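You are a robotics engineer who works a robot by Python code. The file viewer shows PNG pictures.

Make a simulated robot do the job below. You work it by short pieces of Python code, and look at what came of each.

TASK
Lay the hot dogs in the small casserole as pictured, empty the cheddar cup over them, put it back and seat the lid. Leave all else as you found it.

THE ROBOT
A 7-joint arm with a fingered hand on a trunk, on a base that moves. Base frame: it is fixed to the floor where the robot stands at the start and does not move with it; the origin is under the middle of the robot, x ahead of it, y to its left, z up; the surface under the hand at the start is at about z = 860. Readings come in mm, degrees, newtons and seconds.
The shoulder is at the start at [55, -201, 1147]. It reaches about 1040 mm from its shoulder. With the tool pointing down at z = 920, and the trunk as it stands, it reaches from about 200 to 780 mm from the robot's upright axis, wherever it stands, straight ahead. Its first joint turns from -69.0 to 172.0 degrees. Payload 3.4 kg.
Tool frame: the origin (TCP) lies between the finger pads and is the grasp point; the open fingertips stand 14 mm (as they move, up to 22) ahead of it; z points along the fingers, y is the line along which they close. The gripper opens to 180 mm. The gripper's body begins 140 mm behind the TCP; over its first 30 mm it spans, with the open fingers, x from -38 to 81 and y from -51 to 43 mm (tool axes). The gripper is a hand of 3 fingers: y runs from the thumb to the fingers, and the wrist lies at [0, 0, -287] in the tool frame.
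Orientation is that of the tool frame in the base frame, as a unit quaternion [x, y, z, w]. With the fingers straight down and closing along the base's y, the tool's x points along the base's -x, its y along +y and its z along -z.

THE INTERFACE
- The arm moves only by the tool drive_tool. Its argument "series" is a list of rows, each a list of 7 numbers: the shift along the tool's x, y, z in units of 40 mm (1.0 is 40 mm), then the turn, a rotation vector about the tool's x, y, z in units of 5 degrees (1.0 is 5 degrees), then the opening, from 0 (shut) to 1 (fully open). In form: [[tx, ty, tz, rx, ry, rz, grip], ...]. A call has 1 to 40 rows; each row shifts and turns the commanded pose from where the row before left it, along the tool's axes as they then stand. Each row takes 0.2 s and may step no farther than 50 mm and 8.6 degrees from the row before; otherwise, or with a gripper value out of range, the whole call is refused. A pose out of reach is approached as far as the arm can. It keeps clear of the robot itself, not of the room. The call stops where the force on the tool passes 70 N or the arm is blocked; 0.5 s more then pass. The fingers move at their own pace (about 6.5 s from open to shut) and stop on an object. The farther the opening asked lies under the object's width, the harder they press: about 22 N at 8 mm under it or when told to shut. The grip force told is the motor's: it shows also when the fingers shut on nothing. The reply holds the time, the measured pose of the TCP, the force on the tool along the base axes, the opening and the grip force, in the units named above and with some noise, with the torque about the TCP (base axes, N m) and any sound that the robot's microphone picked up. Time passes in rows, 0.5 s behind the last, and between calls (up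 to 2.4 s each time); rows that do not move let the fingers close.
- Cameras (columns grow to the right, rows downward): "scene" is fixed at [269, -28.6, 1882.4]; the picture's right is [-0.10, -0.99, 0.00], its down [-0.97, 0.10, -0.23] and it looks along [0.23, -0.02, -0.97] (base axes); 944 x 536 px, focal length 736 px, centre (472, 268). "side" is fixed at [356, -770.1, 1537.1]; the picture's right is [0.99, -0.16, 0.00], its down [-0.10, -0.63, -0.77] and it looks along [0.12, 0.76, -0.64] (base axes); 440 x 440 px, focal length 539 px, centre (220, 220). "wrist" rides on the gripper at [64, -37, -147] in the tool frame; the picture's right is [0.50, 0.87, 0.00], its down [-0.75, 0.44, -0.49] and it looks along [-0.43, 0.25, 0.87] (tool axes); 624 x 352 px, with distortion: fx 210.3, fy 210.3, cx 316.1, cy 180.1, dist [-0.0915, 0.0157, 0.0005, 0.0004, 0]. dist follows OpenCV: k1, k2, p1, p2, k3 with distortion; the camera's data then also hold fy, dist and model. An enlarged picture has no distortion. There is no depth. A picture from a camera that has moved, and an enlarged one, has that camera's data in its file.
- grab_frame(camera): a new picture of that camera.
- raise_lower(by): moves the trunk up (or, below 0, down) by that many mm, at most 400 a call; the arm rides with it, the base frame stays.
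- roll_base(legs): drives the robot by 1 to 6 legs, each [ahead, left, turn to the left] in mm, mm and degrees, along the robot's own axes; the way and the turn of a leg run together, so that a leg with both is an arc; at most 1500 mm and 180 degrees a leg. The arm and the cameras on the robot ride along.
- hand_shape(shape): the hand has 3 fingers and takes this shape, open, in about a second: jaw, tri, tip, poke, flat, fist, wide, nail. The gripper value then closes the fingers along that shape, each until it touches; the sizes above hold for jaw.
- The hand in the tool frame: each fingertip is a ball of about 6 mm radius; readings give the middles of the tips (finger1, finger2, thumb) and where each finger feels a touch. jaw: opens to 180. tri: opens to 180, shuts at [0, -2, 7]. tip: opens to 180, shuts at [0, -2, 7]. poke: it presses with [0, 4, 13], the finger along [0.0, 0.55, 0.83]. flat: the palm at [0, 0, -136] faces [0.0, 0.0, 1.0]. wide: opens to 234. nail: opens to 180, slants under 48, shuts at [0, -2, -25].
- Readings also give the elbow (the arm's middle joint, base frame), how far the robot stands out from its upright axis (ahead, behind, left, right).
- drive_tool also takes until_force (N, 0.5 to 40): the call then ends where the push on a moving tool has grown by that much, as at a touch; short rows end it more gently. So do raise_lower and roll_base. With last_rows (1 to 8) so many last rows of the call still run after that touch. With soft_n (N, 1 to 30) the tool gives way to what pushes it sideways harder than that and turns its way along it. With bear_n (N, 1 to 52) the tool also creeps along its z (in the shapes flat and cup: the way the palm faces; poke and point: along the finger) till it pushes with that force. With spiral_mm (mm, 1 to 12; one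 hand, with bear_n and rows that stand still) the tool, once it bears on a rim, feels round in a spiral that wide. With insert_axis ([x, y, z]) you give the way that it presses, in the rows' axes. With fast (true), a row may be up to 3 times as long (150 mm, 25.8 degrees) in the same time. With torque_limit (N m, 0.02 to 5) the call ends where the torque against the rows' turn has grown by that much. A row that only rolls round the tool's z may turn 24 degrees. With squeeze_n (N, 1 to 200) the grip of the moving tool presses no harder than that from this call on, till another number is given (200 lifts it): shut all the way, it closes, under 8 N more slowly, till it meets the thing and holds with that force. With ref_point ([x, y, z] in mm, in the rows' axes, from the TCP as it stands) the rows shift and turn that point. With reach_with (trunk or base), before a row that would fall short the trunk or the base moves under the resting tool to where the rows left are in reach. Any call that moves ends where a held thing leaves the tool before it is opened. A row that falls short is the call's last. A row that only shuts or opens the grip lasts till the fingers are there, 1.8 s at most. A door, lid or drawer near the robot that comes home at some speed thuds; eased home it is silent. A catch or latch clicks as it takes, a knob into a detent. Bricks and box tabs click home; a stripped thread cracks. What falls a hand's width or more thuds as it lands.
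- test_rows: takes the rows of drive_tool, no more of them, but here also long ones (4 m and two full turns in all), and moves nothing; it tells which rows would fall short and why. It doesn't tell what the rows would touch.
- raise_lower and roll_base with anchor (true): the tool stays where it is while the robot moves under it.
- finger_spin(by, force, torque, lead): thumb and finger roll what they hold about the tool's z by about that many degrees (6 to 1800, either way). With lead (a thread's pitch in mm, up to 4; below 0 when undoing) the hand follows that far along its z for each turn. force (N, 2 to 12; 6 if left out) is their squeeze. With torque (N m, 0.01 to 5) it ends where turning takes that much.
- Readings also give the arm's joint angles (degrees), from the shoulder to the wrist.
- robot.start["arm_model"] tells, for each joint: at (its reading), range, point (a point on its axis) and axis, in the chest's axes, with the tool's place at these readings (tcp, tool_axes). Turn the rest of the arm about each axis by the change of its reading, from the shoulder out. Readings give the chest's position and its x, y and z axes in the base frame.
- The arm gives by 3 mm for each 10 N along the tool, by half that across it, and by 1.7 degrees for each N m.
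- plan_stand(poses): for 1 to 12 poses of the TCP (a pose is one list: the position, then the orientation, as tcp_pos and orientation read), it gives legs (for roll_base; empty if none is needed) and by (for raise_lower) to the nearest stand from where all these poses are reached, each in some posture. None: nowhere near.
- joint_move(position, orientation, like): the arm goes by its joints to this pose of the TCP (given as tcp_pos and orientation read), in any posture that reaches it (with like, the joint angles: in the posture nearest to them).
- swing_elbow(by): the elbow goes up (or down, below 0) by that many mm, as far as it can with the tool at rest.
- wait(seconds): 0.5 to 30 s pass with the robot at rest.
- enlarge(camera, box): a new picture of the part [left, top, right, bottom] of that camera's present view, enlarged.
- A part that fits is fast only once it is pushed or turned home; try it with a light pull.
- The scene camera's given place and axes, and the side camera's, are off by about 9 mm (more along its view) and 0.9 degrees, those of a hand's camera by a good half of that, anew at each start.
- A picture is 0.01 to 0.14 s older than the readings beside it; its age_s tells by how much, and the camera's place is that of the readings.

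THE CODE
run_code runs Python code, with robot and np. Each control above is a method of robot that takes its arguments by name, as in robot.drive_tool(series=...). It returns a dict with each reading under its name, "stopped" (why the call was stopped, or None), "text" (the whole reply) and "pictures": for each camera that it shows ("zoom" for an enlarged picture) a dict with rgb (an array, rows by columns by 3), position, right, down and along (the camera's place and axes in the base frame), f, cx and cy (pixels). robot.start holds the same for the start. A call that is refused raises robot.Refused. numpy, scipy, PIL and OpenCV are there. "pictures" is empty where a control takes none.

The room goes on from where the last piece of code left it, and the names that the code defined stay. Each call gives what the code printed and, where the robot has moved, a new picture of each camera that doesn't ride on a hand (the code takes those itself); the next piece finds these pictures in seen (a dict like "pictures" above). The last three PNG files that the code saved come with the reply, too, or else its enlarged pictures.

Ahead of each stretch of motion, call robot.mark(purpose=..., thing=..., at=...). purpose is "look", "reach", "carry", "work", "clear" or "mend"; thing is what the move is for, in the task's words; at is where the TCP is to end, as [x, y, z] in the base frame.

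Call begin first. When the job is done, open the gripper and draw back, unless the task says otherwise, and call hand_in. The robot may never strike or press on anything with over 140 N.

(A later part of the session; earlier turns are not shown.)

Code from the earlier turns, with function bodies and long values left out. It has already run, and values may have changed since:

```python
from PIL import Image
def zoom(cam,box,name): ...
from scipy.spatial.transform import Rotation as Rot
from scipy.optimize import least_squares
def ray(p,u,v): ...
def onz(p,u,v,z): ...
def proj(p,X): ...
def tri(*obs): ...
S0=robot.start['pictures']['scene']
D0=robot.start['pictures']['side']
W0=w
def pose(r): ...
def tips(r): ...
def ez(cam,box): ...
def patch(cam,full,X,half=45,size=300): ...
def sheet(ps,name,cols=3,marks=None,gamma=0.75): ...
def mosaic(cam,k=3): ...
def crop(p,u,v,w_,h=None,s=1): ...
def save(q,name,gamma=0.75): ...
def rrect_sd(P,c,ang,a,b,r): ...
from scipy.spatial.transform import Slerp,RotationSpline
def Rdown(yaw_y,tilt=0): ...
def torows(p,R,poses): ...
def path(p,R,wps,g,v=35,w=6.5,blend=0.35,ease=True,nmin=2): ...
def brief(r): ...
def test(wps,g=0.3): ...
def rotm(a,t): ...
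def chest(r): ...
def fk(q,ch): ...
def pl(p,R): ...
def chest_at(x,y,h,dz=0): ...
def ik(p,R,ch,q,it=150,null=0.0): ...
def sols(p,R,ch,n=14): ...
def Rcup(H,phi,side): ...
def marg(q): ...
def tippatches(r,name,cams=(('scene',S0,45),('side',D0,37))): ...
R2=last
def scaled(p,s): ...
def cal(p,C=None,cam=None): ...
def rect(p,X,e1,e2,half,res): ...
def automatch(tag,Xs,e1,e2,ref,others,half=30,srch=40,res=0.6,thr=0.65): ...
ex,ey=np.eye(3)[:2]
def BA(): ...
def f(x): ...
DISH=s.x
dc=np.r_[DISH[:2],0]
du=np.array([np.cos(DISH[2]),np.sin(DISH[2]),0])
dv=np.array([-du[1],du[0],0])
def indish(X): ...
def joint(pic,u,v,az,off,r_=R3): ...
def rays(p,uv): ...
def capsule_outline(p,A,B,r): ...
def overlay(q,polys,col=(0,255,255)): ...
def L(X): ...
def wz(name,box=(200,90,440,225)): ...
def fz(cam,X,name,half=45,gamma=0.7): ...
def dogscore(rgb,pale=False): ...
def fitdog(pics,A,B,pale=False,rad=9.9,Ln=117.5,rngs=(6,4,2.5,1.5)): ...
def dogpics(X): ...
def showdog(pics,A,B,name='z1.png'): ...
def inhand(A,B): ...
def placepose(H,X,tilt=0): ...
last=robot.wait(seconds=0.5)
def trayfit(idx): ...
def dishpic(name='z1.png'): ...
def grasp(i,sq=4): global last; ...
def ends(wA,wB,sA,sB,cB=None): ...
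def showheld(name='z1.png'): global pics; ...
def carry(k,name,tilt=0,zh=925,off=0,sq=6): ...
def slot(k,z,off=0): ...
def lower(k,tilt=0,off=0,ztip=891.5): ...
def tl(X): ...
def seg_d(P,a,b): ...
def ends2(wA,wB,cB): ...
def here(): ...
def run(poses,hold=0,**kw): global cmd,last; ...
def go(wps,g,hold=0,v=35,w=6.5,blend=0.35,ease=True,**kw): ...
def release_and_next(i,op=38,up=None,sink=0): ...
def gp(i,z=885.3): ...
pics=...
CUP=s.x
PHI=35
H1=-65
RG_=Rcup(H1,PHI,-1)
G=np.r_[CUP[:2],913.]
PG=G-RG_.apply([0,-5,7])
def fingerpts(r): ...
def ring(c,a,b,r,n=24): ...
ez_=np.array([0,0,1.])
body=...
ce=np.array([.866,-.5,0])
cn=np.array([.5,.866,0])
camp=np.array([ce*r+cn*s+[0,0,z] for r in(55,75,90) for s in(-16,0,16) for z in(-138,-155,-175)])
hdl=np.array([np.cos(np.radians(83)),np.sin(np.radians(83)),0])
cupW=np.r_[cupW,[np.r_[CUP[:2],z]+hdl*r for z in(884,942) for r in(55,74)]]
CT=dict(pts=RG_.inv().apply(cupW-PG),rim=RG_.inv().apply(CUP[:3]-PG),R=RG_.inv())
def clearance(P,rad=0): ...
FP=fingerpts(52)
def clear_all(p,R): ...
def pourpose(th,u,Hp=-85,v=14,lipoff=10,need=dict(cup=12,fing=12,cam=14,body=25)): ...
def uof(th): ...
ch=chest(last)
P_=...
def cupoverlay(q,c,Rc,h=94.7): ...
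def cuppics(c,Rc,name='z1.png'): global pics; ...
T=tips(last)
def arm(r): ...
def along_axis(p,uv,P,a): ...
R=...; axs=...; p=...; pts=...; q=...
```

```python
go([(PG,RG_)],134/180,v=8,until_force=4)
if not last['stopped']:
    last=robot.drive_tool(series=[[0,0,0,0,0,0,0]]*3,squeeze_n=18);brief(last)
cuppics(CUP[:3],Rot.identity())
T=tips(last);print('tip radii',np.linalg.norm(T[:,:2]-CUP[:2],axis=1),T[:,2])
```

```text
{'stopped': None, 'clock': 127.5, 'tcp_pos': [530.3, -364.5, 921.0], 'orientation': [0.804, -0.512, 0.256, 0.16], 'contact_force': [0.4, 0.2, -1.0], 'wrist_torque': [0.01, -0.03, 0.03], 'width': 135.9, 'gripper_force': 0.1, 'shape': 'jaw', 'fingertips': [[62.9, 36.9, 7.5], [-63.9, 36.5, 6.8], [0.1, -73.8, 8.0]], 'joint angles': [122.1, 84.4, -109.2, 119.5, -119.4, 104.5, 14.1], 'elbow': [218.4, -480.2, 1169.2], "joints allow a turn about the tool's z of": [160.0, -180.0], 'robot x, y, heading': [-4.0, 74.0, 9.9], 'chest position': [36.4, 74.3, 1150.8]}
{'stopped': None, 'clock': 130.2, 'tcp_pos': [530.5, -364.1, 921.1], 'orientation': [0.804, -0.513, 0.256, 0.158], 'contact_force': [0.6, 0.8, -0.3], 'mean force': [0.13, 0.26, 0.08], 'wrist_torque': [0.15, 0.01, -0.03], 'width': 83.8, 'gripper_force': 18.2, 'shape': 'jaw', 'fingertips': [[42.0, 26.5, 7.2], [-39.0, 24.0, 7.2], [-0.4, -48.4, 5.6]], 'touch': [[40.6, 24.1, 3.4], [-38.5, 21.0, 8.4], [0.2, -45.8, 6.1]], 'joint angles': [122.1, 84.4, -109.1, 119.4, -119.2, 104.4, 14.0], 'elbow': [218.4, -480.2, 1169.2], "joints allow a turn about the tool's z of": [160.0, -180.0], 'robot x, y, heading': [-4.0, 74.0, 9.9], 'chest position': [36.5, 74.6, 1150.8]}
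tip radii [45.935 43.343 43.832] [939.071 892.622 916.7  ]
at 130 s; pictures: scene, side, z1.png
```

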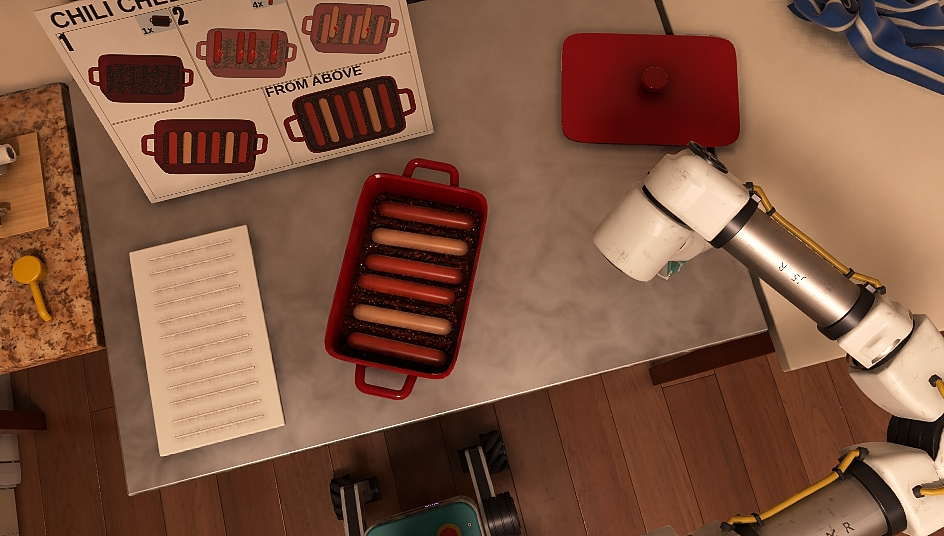

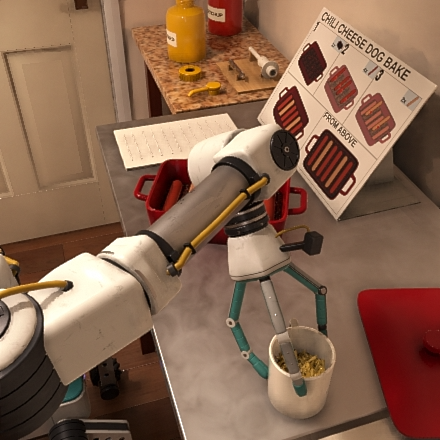

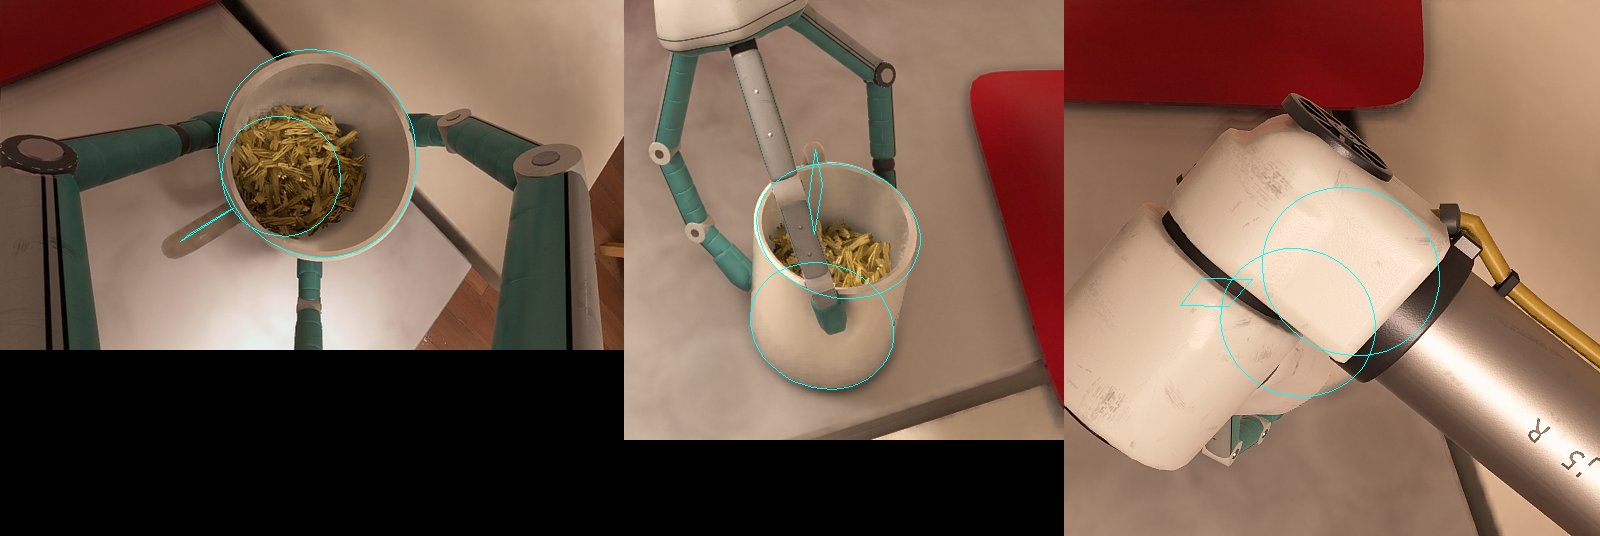

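```python
GRASP=last
p,R=here()
robot.mark(purpose='carry',thing='cheddar cup',at=L(pourpose(35,-58)[0]))
go([(p+[0,3,35],R)],0,v=8,hold=2)
pg,Rg=pose(GRASP);CT=dict(pts=Rg.inv().apply(cupW-pg),rim=Rg.inv().apply(CUP[:3]-pg),R=Rg.inv())
def showcup(name='z1.png'):
    p,R=pose(last);cuppics(p+R.apply(CT['rim']),R*CT['R'],name)
showcup();save(scaled(pics[0],2),'z2.png');save(scaled(pics[1],2),'z3.png')
```

```text
{'stopped': None, 'clock': 132.3, 'tcp_pos': [531.0, -362.1, 953.9], 'orientation': [0.804, -0.513, 0.256, 0.161], 'contact_force': [-0.1, -0.4, -2.8], 'mean force': [0.07, -0.16, -3.41], 'wrist_torque': [-0.04, 0.01, 0.01], 'width': 83.3, 'gripper_force': 17.8, 'shape': 'jaw', 'fingertips': [[43.4, 24.2, 7.3], [-38.2, 21.7, 7.1], [-0.4, -49.7, 7.4]], 'touch': [[41.2, 20.8, 6.2], [-35.3, 19.7, 7.9], [-0.3, -46.7, 7.1]], 'joint angles': [127.3, 83.5, -109.4, 119.1, -116.8, 108.1, 12.3], 'elbow': [218.1, -475.2, 1176.9], "joints allow a turn about the tool's z of": [160.0, -180.0], 'robot x, y, heading': [-3.9, 74.0, 9.9], 'chest position': [37.2, 74.6, 1149.7]}
at 134 s; pictures: scene, side, z1.png, z2.png, z3.png
```

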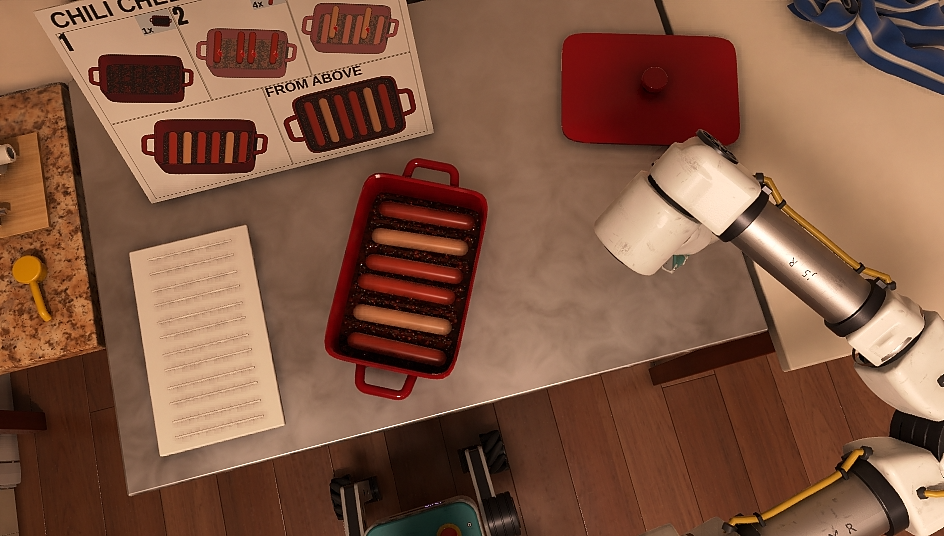

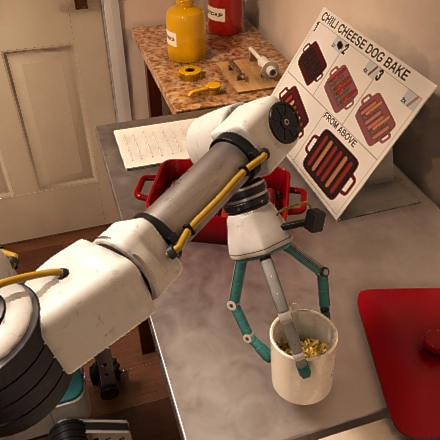

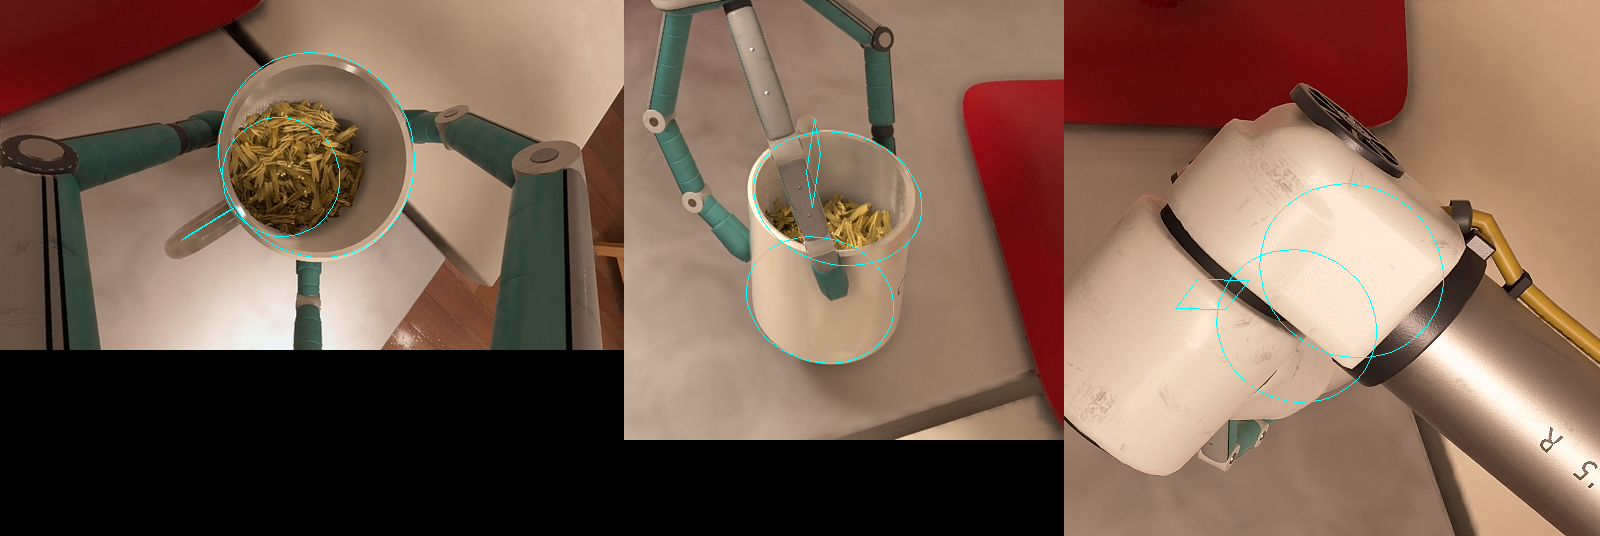

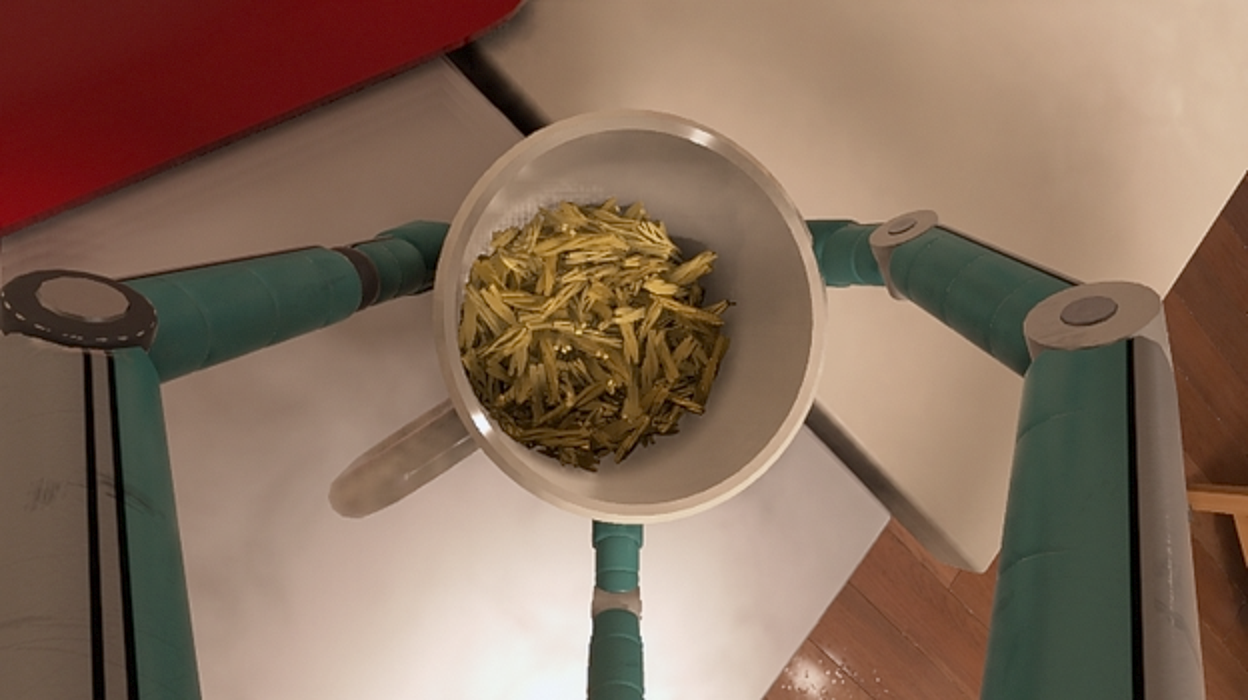

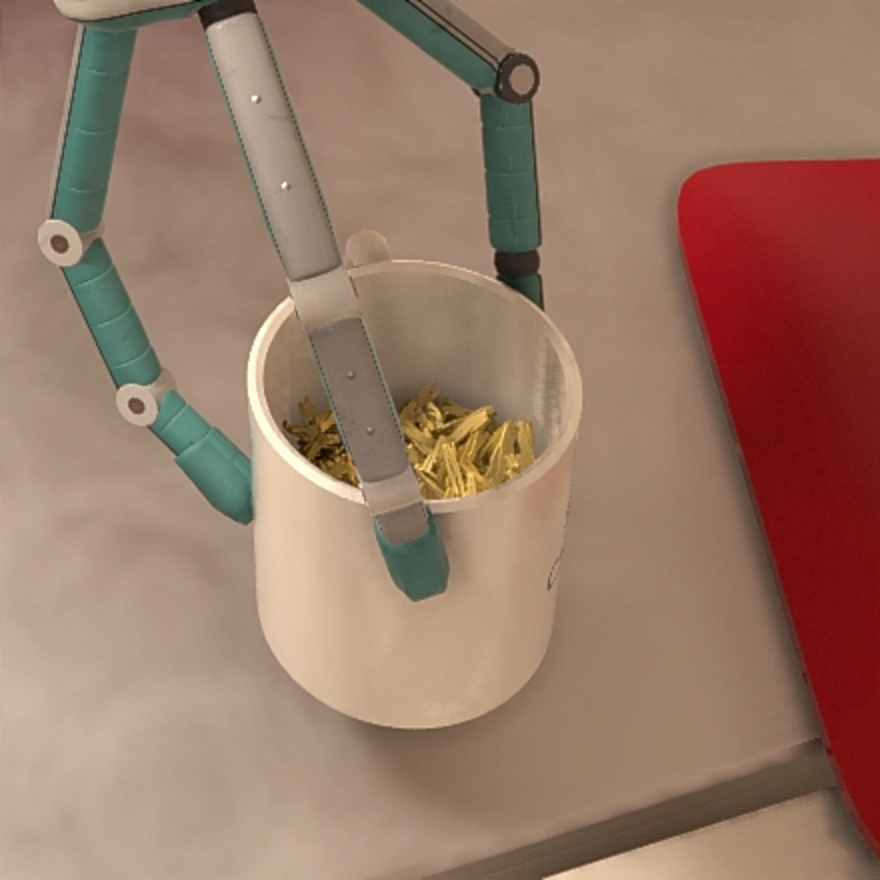

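```python
def toolpose_from(pic):
    """tool pose belonging to a wrist picture (nominal mount)"""
    B0=np.stack([W0['right'],W0['down'],W0['along']],1);p0,R0=pose(robot.start)
    R=Rot.from_matrix(np.stack([pic['right'],pic['down'],pic['along']],1)@B0.T)*R0
    return pic['position']-R.apply(R0.inv().apply(W0['position']-p0)),R
def fitcup(rimo,wallo=(),hand=(),baseo=()):
    global CT
    p,R=toolpose_from(pics[0]);c0=p+R.apply(CT['rim']);R0=R*CT['R']
    def f(x):
        c=c0+x[:3];Rc=Rot.from_rotvec(np.radians(x[3:]))*R0;n=Rc.apply(ez_);r=[]
        for q,uv in rimo:
            o,d=ray(q,*uv);r.append(np.linalg.norm(o+d*((c-o)@n)/(d@n)-c)-42.8)
        for q,uv in baseo:
            o,d=ray(q,*uv);cb=c-n*89;r.append(np.linalg.norm(o+d*((cb-o)@n)/(d@n)-cb)-41.3)
        for q,uv in wallo:
            o,d=ray(q,*uv);m=np.cross(n,d);r.append(abs((c-o)@m)/np.linalg.norm(m)-42.1)
        for q,uv in hand:
            o,d=ray(q,*uv);e=c+Rc.apply(hdl*66.4+[0,0,-18.7])-o;r+=list(0.5*(e-d*(e@d)))
        return np.r_[r,x*0.02]
    s=least_squares(f,np.zeros(6));c=c0+s.x[:3];Rc=Rot.from_rotvec(np.radians(s.x[3:]))*R0
    CT=dict(pts=R.inv().apply(c+Rc.apply(cupW-CUP[:3])-p),rim=R.inv().apply(c-p),R=R.inv()*Rc)
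    ax=CT['R'].apply(ez_);print('change',s.x.round(1),'res',np.abs(s.fun).max().round(2),'axis in tool',ax,'lean',np.degrees(np.arccos(-ax[2])).round(1),'rim',CT['rim'])
a=cal(scaled(pics[0],2));b=cal(scaled(pics[1],2))
print(toolpose_from(pics[0])[0])
fitcup([(a,uv) for uv in[(434,300),(625,109),(828,315),(635,524),(490,165),(770,170),(775,460),(490,458)]]+[(b,uv) for uv in[(248,370),(405,260),(582,400),(450,511),(530,305),(295,468),(540,478)]],
 [(b,(253,480)),(b,(258,600)),(b,(572,500)),(b,(556,615))],[(a,(357,488)),(b,(368,252))],[(b,(410,728)),(b,(300,690)),(b,(520,685))])
REFW=pics[0]
```

```text
[ 531.108 -362.196  955.772]
change [-2.   3.1 -1.2 -4.  -2.8  0.6] res 1.53 axis in tool [ 0.503  0.007 -0.864] lean 30.2 rim [ 19.576  -4.393 -25.739]
at 134 s; pictures: none, as the robot has not moved
```

```python
FP=fingerpts(49)
def clear_all(p,R): return dict(cup=clearance(p+R.apply(CT['pts'])),fing=clearance(p+R.apply(FP[:,:3]),FP[:,3]),cam=clearance(p+R.apply(camp)),body=clearance(p+R.apply(body)),hous=(p+R.apply([0,0,-287]))[2]-112-860)
def pourpose(th,u,Hp=-88,v=14,lipoff=8,need=dict(cup=13,fing=13,cam=14,body=25,hous=24),dz=0):
    d=np.array([np.cos(np.radians(Hp)),np.sin(np.radians(Hp)),0]);T=Rot.from_rotvec(np.cross(ez_,d)*np.radians(th))
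    R=T*Rot.from_euler('z',Hp-(H1+lipoff),degrees=True)*CT['R'].inv()
    lip=R.apply(CT['rim'])+T.apply(d*40);X=dc+du*u+dv*v
    for z in np.arange(940,1200,1.):
        X[2]=z;c=clear_all(X-lip,R)
        if all(c[k]>=need[k] for k in c): break
    return X-lip+[0,0,dz],R
ch=chest(last);q=np.array(last['joint angles'])
for th in(45,60,70,80,90,100,110,120,125,130,140):
    p,R=pourpose(th,uof(th));q,ok,el=ik(p,R,ch,q,60);print(th,p.round(),ok,q.round(),el.round(),'lip z',round((p+R.apply(CT['rim']))[2]-40*np.sin(np.radians(th))),{k:round(v) for k,v in clear_all(p,R).items()})
p,R=here();e=pourpose(52,-58,dz=3);sl=Slerp([0,1],Rot.concatenate([R,e[1]]))
P_=path(p,R,[(p+[-15,90,65],sl(0.15)),(e[0]+[10,-60,10],sl(0.72)),e],0,v=24,w=4,blend=0.48)
print(len(P_),{k:round(min(clear_all(a,b)[k] for a,b,_ in P_)) for k in('cup','fing','cam','body')})
t=robot.test_rows(series=torows(p,R,P_+[(*pourpose(th,uof(th)),0) for th in(70,90,110,120,130,140)]))['text'];print(t)
if t.startswith('every'):
    robot.mark(purpose='carry',thing='cheddar cup',at=L(e[0]))
    run(P_);showcup()
```

```text
45 [ 437.  122. 1022.] True [118.  43. -95. 109. -64.  81.  79.] [ 408. -302. 1255.] lip z 1013 {'cup': 14, 'fing': 70, 'cam': 199, 'body': 212, 'hous': 326}
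60 [ 438.  118. 1017.] True [111.  55. -92. 115. -62.  69.  72.] [ 375. -366. 1207.] lip z 994 {'cup': 14, 'fing': 56, 'cam': 158, 'body': 180, 'hous': 292}
70 [ 438.  114. 1008.] True [104.  63. -91. 118. -60.  61.  63.] [ 344. -402. 1173.] lip z 977 {'cup': 14, 'fing': 42, 'cam': 123, 'body': 150, 'hous': 255}
80 [460. 101. 998.] True [ 95.  69. -89. 116. -52.  54.  47.] [ 314. -427. 1143.] lip z 960 {'cup': 13, 'fing': 28, 'cam': 86, 'body': 117, 'hous': 210}
90 [483.  87. 992.] True [ 86.  72. -87. 113. -41.  50.  29.] [ 291. -441. 1121.] lip z 947 {'cup': 13, 'fing': 18, 'cam': 53, 'body': 85, 'hous': 162}
100 [505.  72. 996.] True [ 77.  74. -85. 109. -26.  50.  11.] [ 279. -447. 1104.] lip z 947 {'cup': 13, 'fing': 21, 'cam': 32, 'body': 65, 'hous': 122}
110 [ 528.   56. 1000.] True [ 70.  73. -82. 105. -13.  53.  -4.] [ 276. -445. 1087.] lip z 947 {'cup': 13, 'fing': 19, 'cam': 15, 'body': 45, 'hous': 77}
120 [ 550.   40. 1010.] True [ 64.  71. -80.  99.  -2.  59. -15.] [ 282. -438. 1069.] lip z 955 {'cup': 21, 'fing': 14, 'cam': 18, 'body': 34, 'hous': 37}
125 [ 550.   35. 1022.] True [ 62.  70. -79.  99.   3.  61. -19.] [ 280. -438. 1063.] lip z 967 {'cup': 33, 'fing': 19, 'cam': 14, 'body': 34, 'hous': 24}
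130 [ 550.   30. 1053.] True [ 61.  71. -77. 100.   7.  62. -20.] [ 278. -439. 1063.] lip z 998 {'cup': 65, 'fing': 44, 'cam': 14, 'body': 50, 'hous': 31}
140 [ 551.   21. 1095.] True [ 59.  70. -74. 102.  16.  65. -25.] [ 278. -437. 1055.] lip z 1042 {'cup': 109, 'fing': 73, 'cam': 31, 'body': 66, 'hous': 25}
26 {'cup': 16, 'fing': 62, 'cam': 184, 'body': 184}
every row is in reach
fingertips at the last pose, as now bent (base frame): [[522.0, 38.0, 1060.0], [535.0, 12.0, 1136.0], [599.0, 35.0, 1093.0]]
{'stopped': None, 'clock': 143.5, 'tcp_pos': [436.6, 121.3, 1022.9], 'orientation': [-0.667, 0.719, 0.17, 0.092], 'contact_force': [0.3, 1.1, -4.2], 'wrist_torque': [-0.04, -0.02, -0.01], 'width': 83.3, 'gripper_force': 17.9, 'shape': 'jaw', 'fingertips': [[42.6, 20.8, 7.4], [-37.6, 18.4, 5.9], [-0.2, -51.5, 6.3]], 'touch': [[40.5, 18.5, 6.6], [-34.7, 15.7, 7.8], [-0.1, -48.3, 7.3]], 'joint angles': [117.8, 48.0, -96.0, 112.0, -62.0, 74.7, 76.9], 'elbow': [393.6, -332.2, 1247.1], "joints allow a turn about the tool's z of": [120.0, -250.0], 'robot x, y, heading': [-3.9, 74.0, 9.9], 'chest position': [38.2, 76.6, 1148.9]}
at 145 s; pictures: scene, side, z1.png
```

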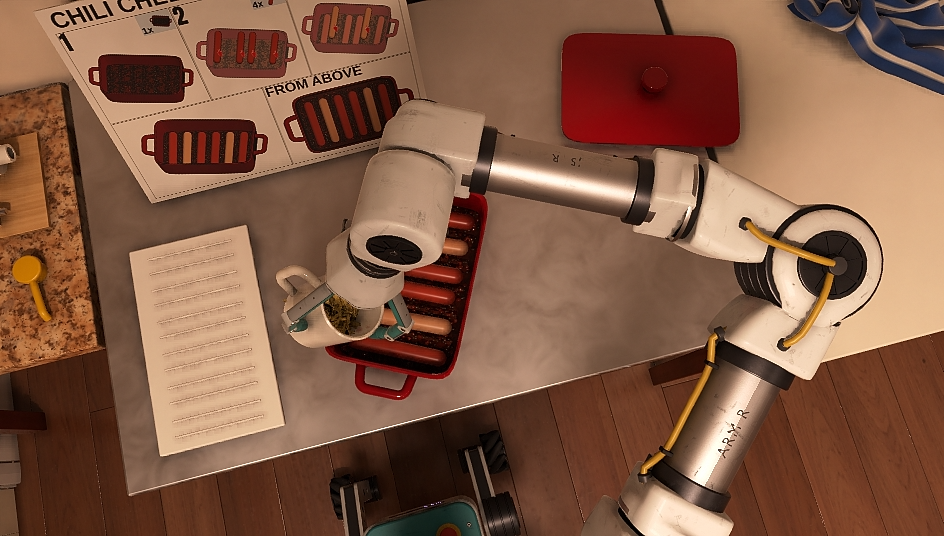

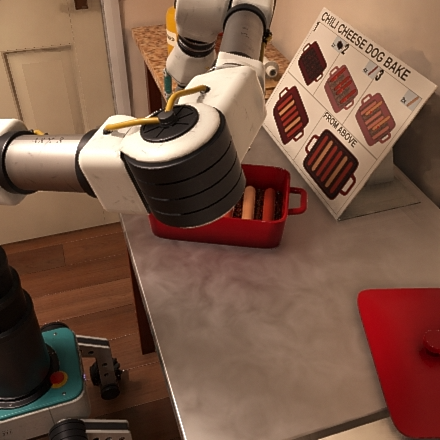

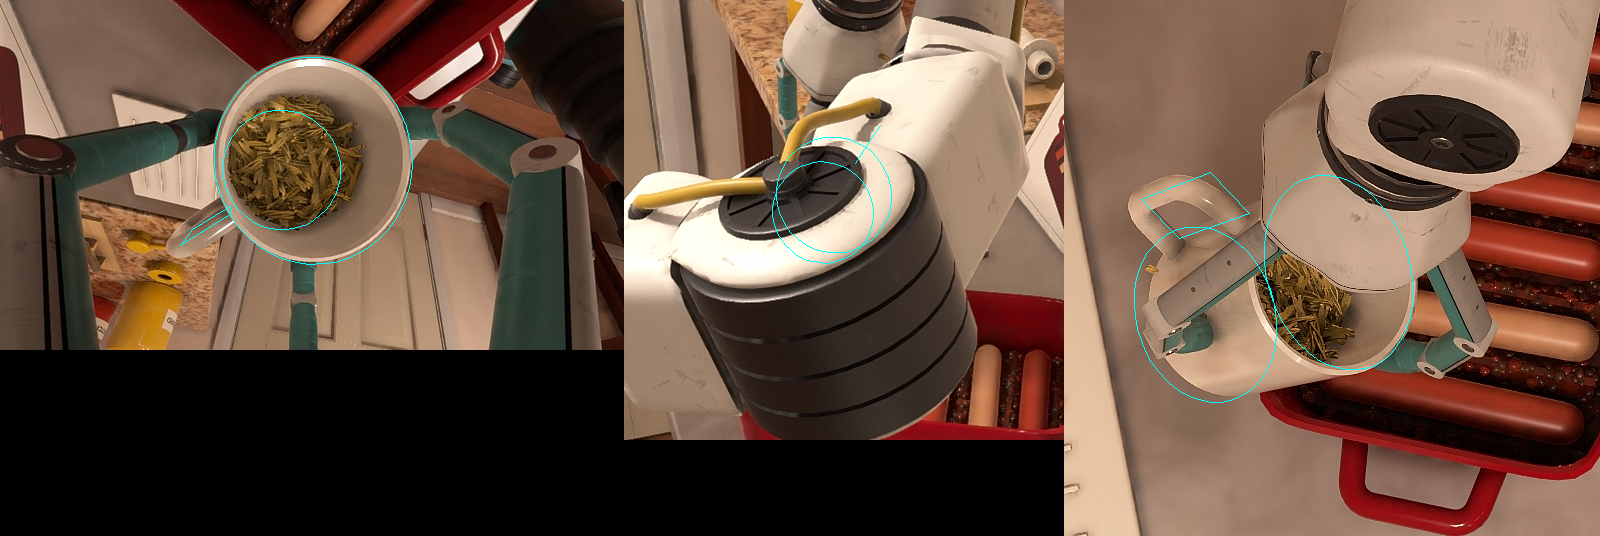

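```python
save(scaled(pics[0],2),'z2.png');cc=crop(pics[2],230,290,400,320,3);save(cc,'z3.png')
```

```text
at 145 s; pictures: z2.png, z3.png
```

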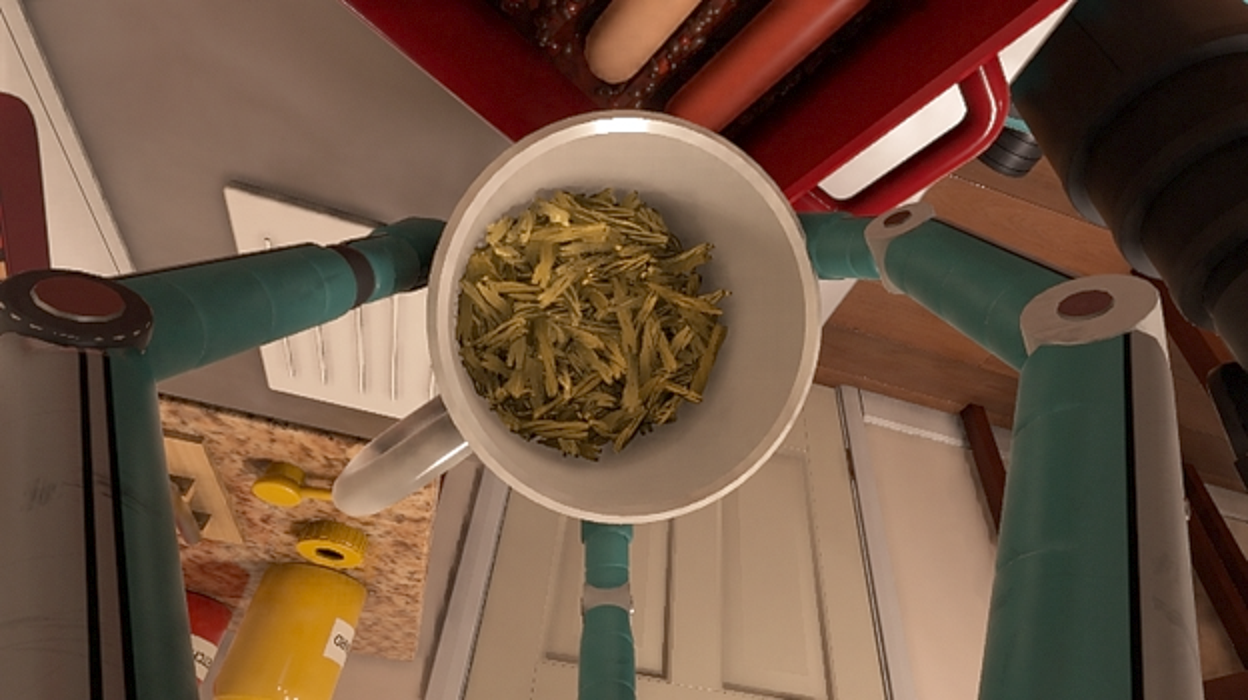

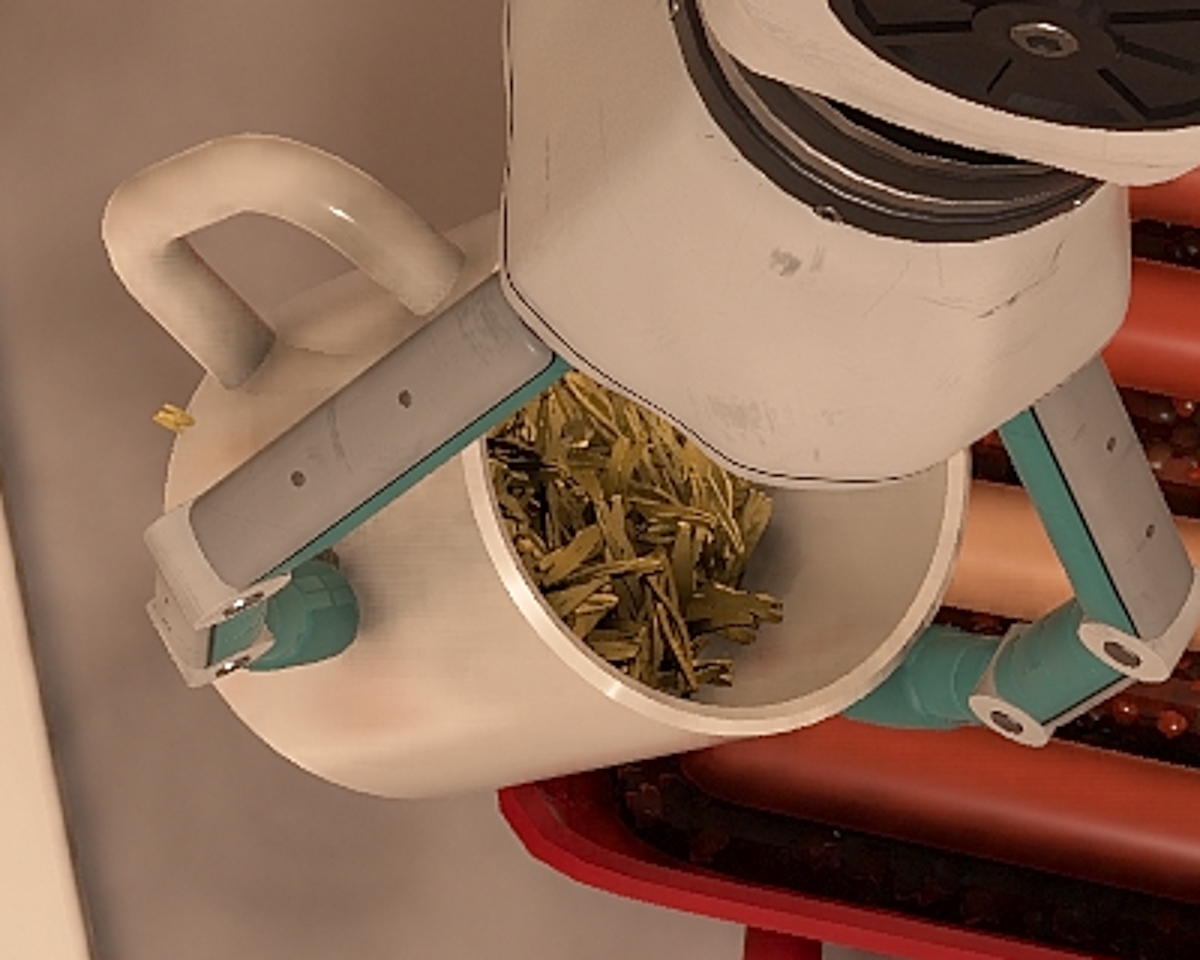

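```python
a=cal(scaled(pics[0],2));b=cal(cc)
fitcup([(a,uv) for uv in[(428,310),(620,110),(821,315),(628,524),(485,168),(765,172),(770,460),(483,460)]]+[(b,uv) for uv in[(462,460),(500,590),(600,698),(740,737),(880,695),(962,545),(970,470)]],
 [(b,(470,793)),(b,(680,755)),(b,(300,293)),(b,(480,220))],[],[(b,(165,480)),(b,(280,757)),(b,(200,388))])
def pour(ths,us,w=2.0,v=8,hold=0,**kw):
    e=[pourpose(t,u,**kw) for t,u in zip(ths,us)]
    robot.mark(purpose='work',thing='cheddar cup',at=L(e[-1][0]))
    go(e,0,v=v,w=w,hold=hold,blend=0.45)
    pts,axs=arm(last);print('cap',pts[5]-105*axs[5])
def pourpics():
    global pics
    a=ez('wrist',[60,0,570,288]);a['cam']='wrist';s=ez('scene',[170,150,640,416]);s['cam']='scene';pics=[a,None,s]
    p,R=toolpose_from(a);c,Rc=p+R.apply(CT['rim']),R*CT['R']
    save(cupoverlay(scaled(a,2),c,Rc),'z1.png');save(cupoverlay(crop(s,440,268,640,536,1.7),c,Rc),'z2.png')
pour([62,72,82],[-60,-60,-56]);pourpics()
```

```text
change [ -1.1   4.1  -0.7 -10.2  -2.2  -2.4] res 2.79 axis in tool [ 0.348  0.086 -0.934] lean 21.0 rim [ 16.171  -3.175 -23.465]
{'stopped': None, 'clock': 150.4, 'tcp_pos': [440.1, 101.3, 1002.4], 'orientation': [0.608, -0.6, -0.425, -0.298], 'contact_force': [0.2, 0.2, -2.8], 'wrist_torque': [-0.1, 0.03, 0.03], 'width': 81.3, 'gripper_force': 18.2, 'shape': 'jaw', 'fingertips': [[45.5, 22.4, 7.1], [-35.6, 19.2, 5.5], [0.1, -48.8, 6.1]], 'touch': [[42.9, 20.4, 6.1], [-31.7, 16.7, 6.8], [-0.8, -45.3, 6.5]], 'joint angles': [85.9, 73.6, -88.1, 119.6, -39.9, 47.1, 28.9], 'elbow': [284.0, -443.1, 1121.5], "joints allow a turn about the tool's z of": [160.0, -210.0], 'robot x, y, heading': [-4.0, 74.0, 9.9], 'chest position': [38.0, 75.9, 1149.1]}
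cap [ 527.783 -187.93  1048.984]
at 150 s; pictures: scene, side, z1.png, z2.png
```

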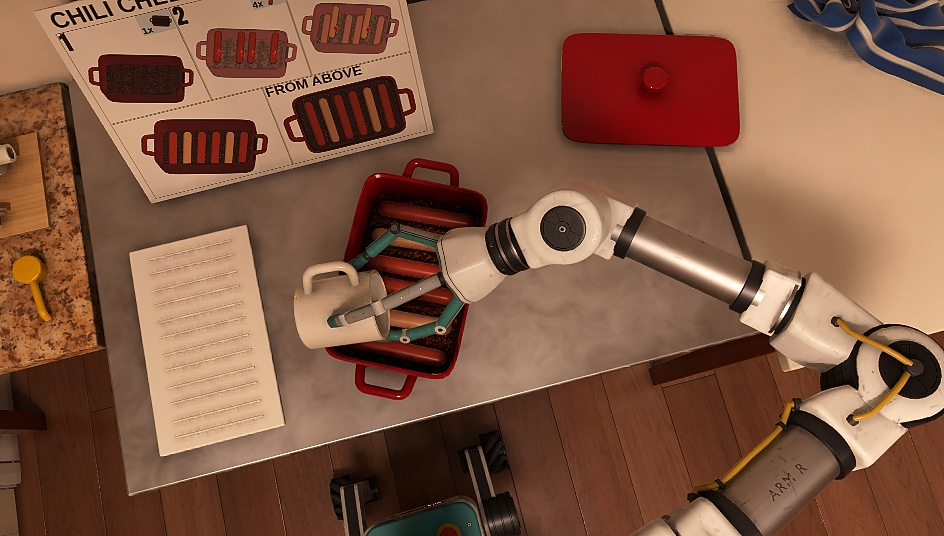

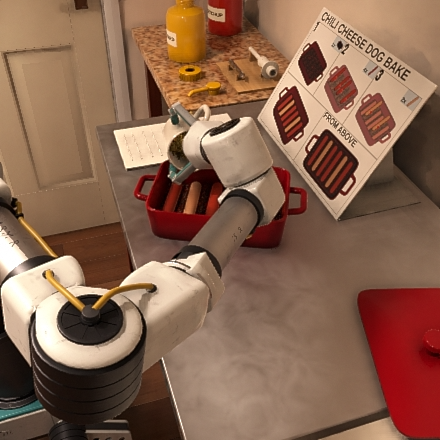

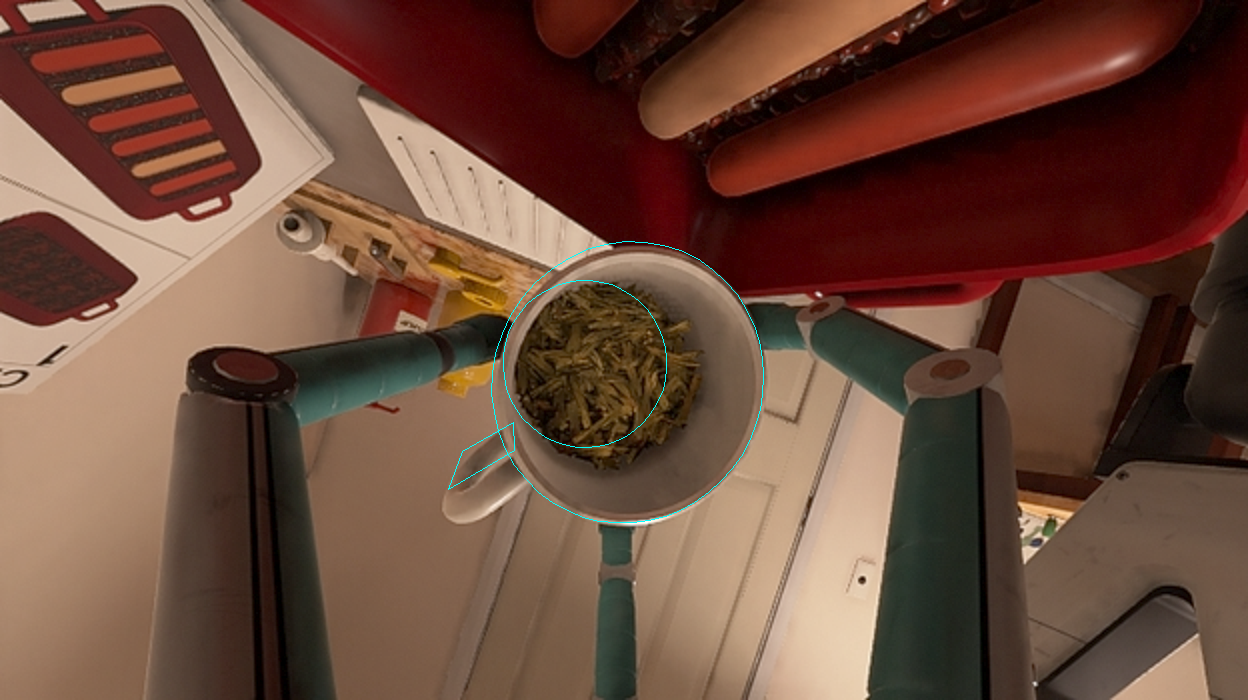

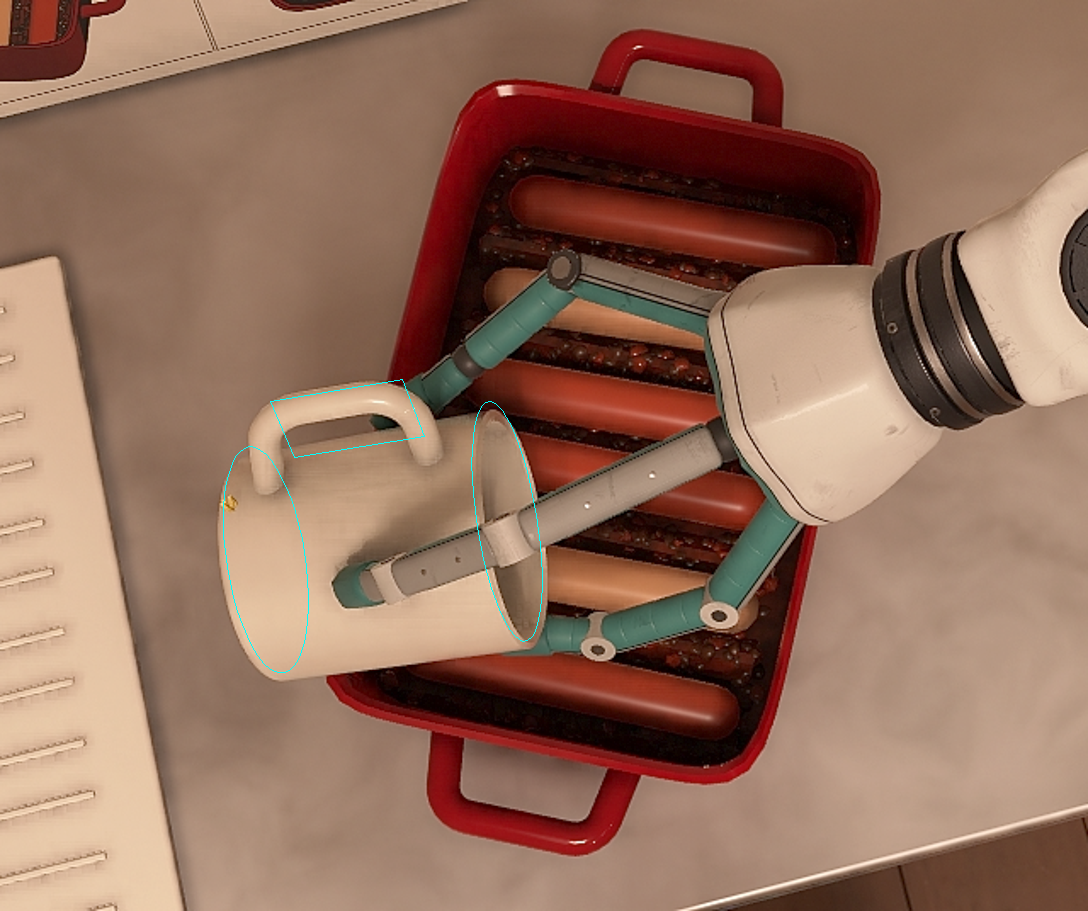

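```python
a=cal(scaled(pics[0],2));b=cal(crop(pics[2],440,268,640,536,1.7))
fitcup([(a,uv) for uv in[(500,385),(630,248),(765,385),(635,525),(538,286),(727,288),(728,483),(538,483)]],
 [(b,(330,675)),(b,(490,655)),(b,(310,445)),(b,(455,414))],[],[(b,(221,520)),(b,(235,620))])
p,R=toolpose_from(pics[0]);c,Rc=p+R.apply(CT['rim']),R*CT['R'];print('tilt',np.degrees(np.arccos(Rc.apply(ez_)[2])))
save(cupoverlay(crop(pics[2],440,268,640,536,1.7),c,Rc),'z2.png')
sd=patch('side',D0,c,50,440);sd['cam']='side';save(cupoverlay(scaled(sd,2),c,Rc),'z3.png')
```

```text
change [-2.4  2.1 -0.5  3.4  0.3  1.4] res 1.4 axis in tool [ 0.4    0.053 -0.915] lean 23.8 rim [ 15.817  -1.051 -20.988]
tilt 85.17594364085045
at 150 s; pictures: z2.png, z3.png
```

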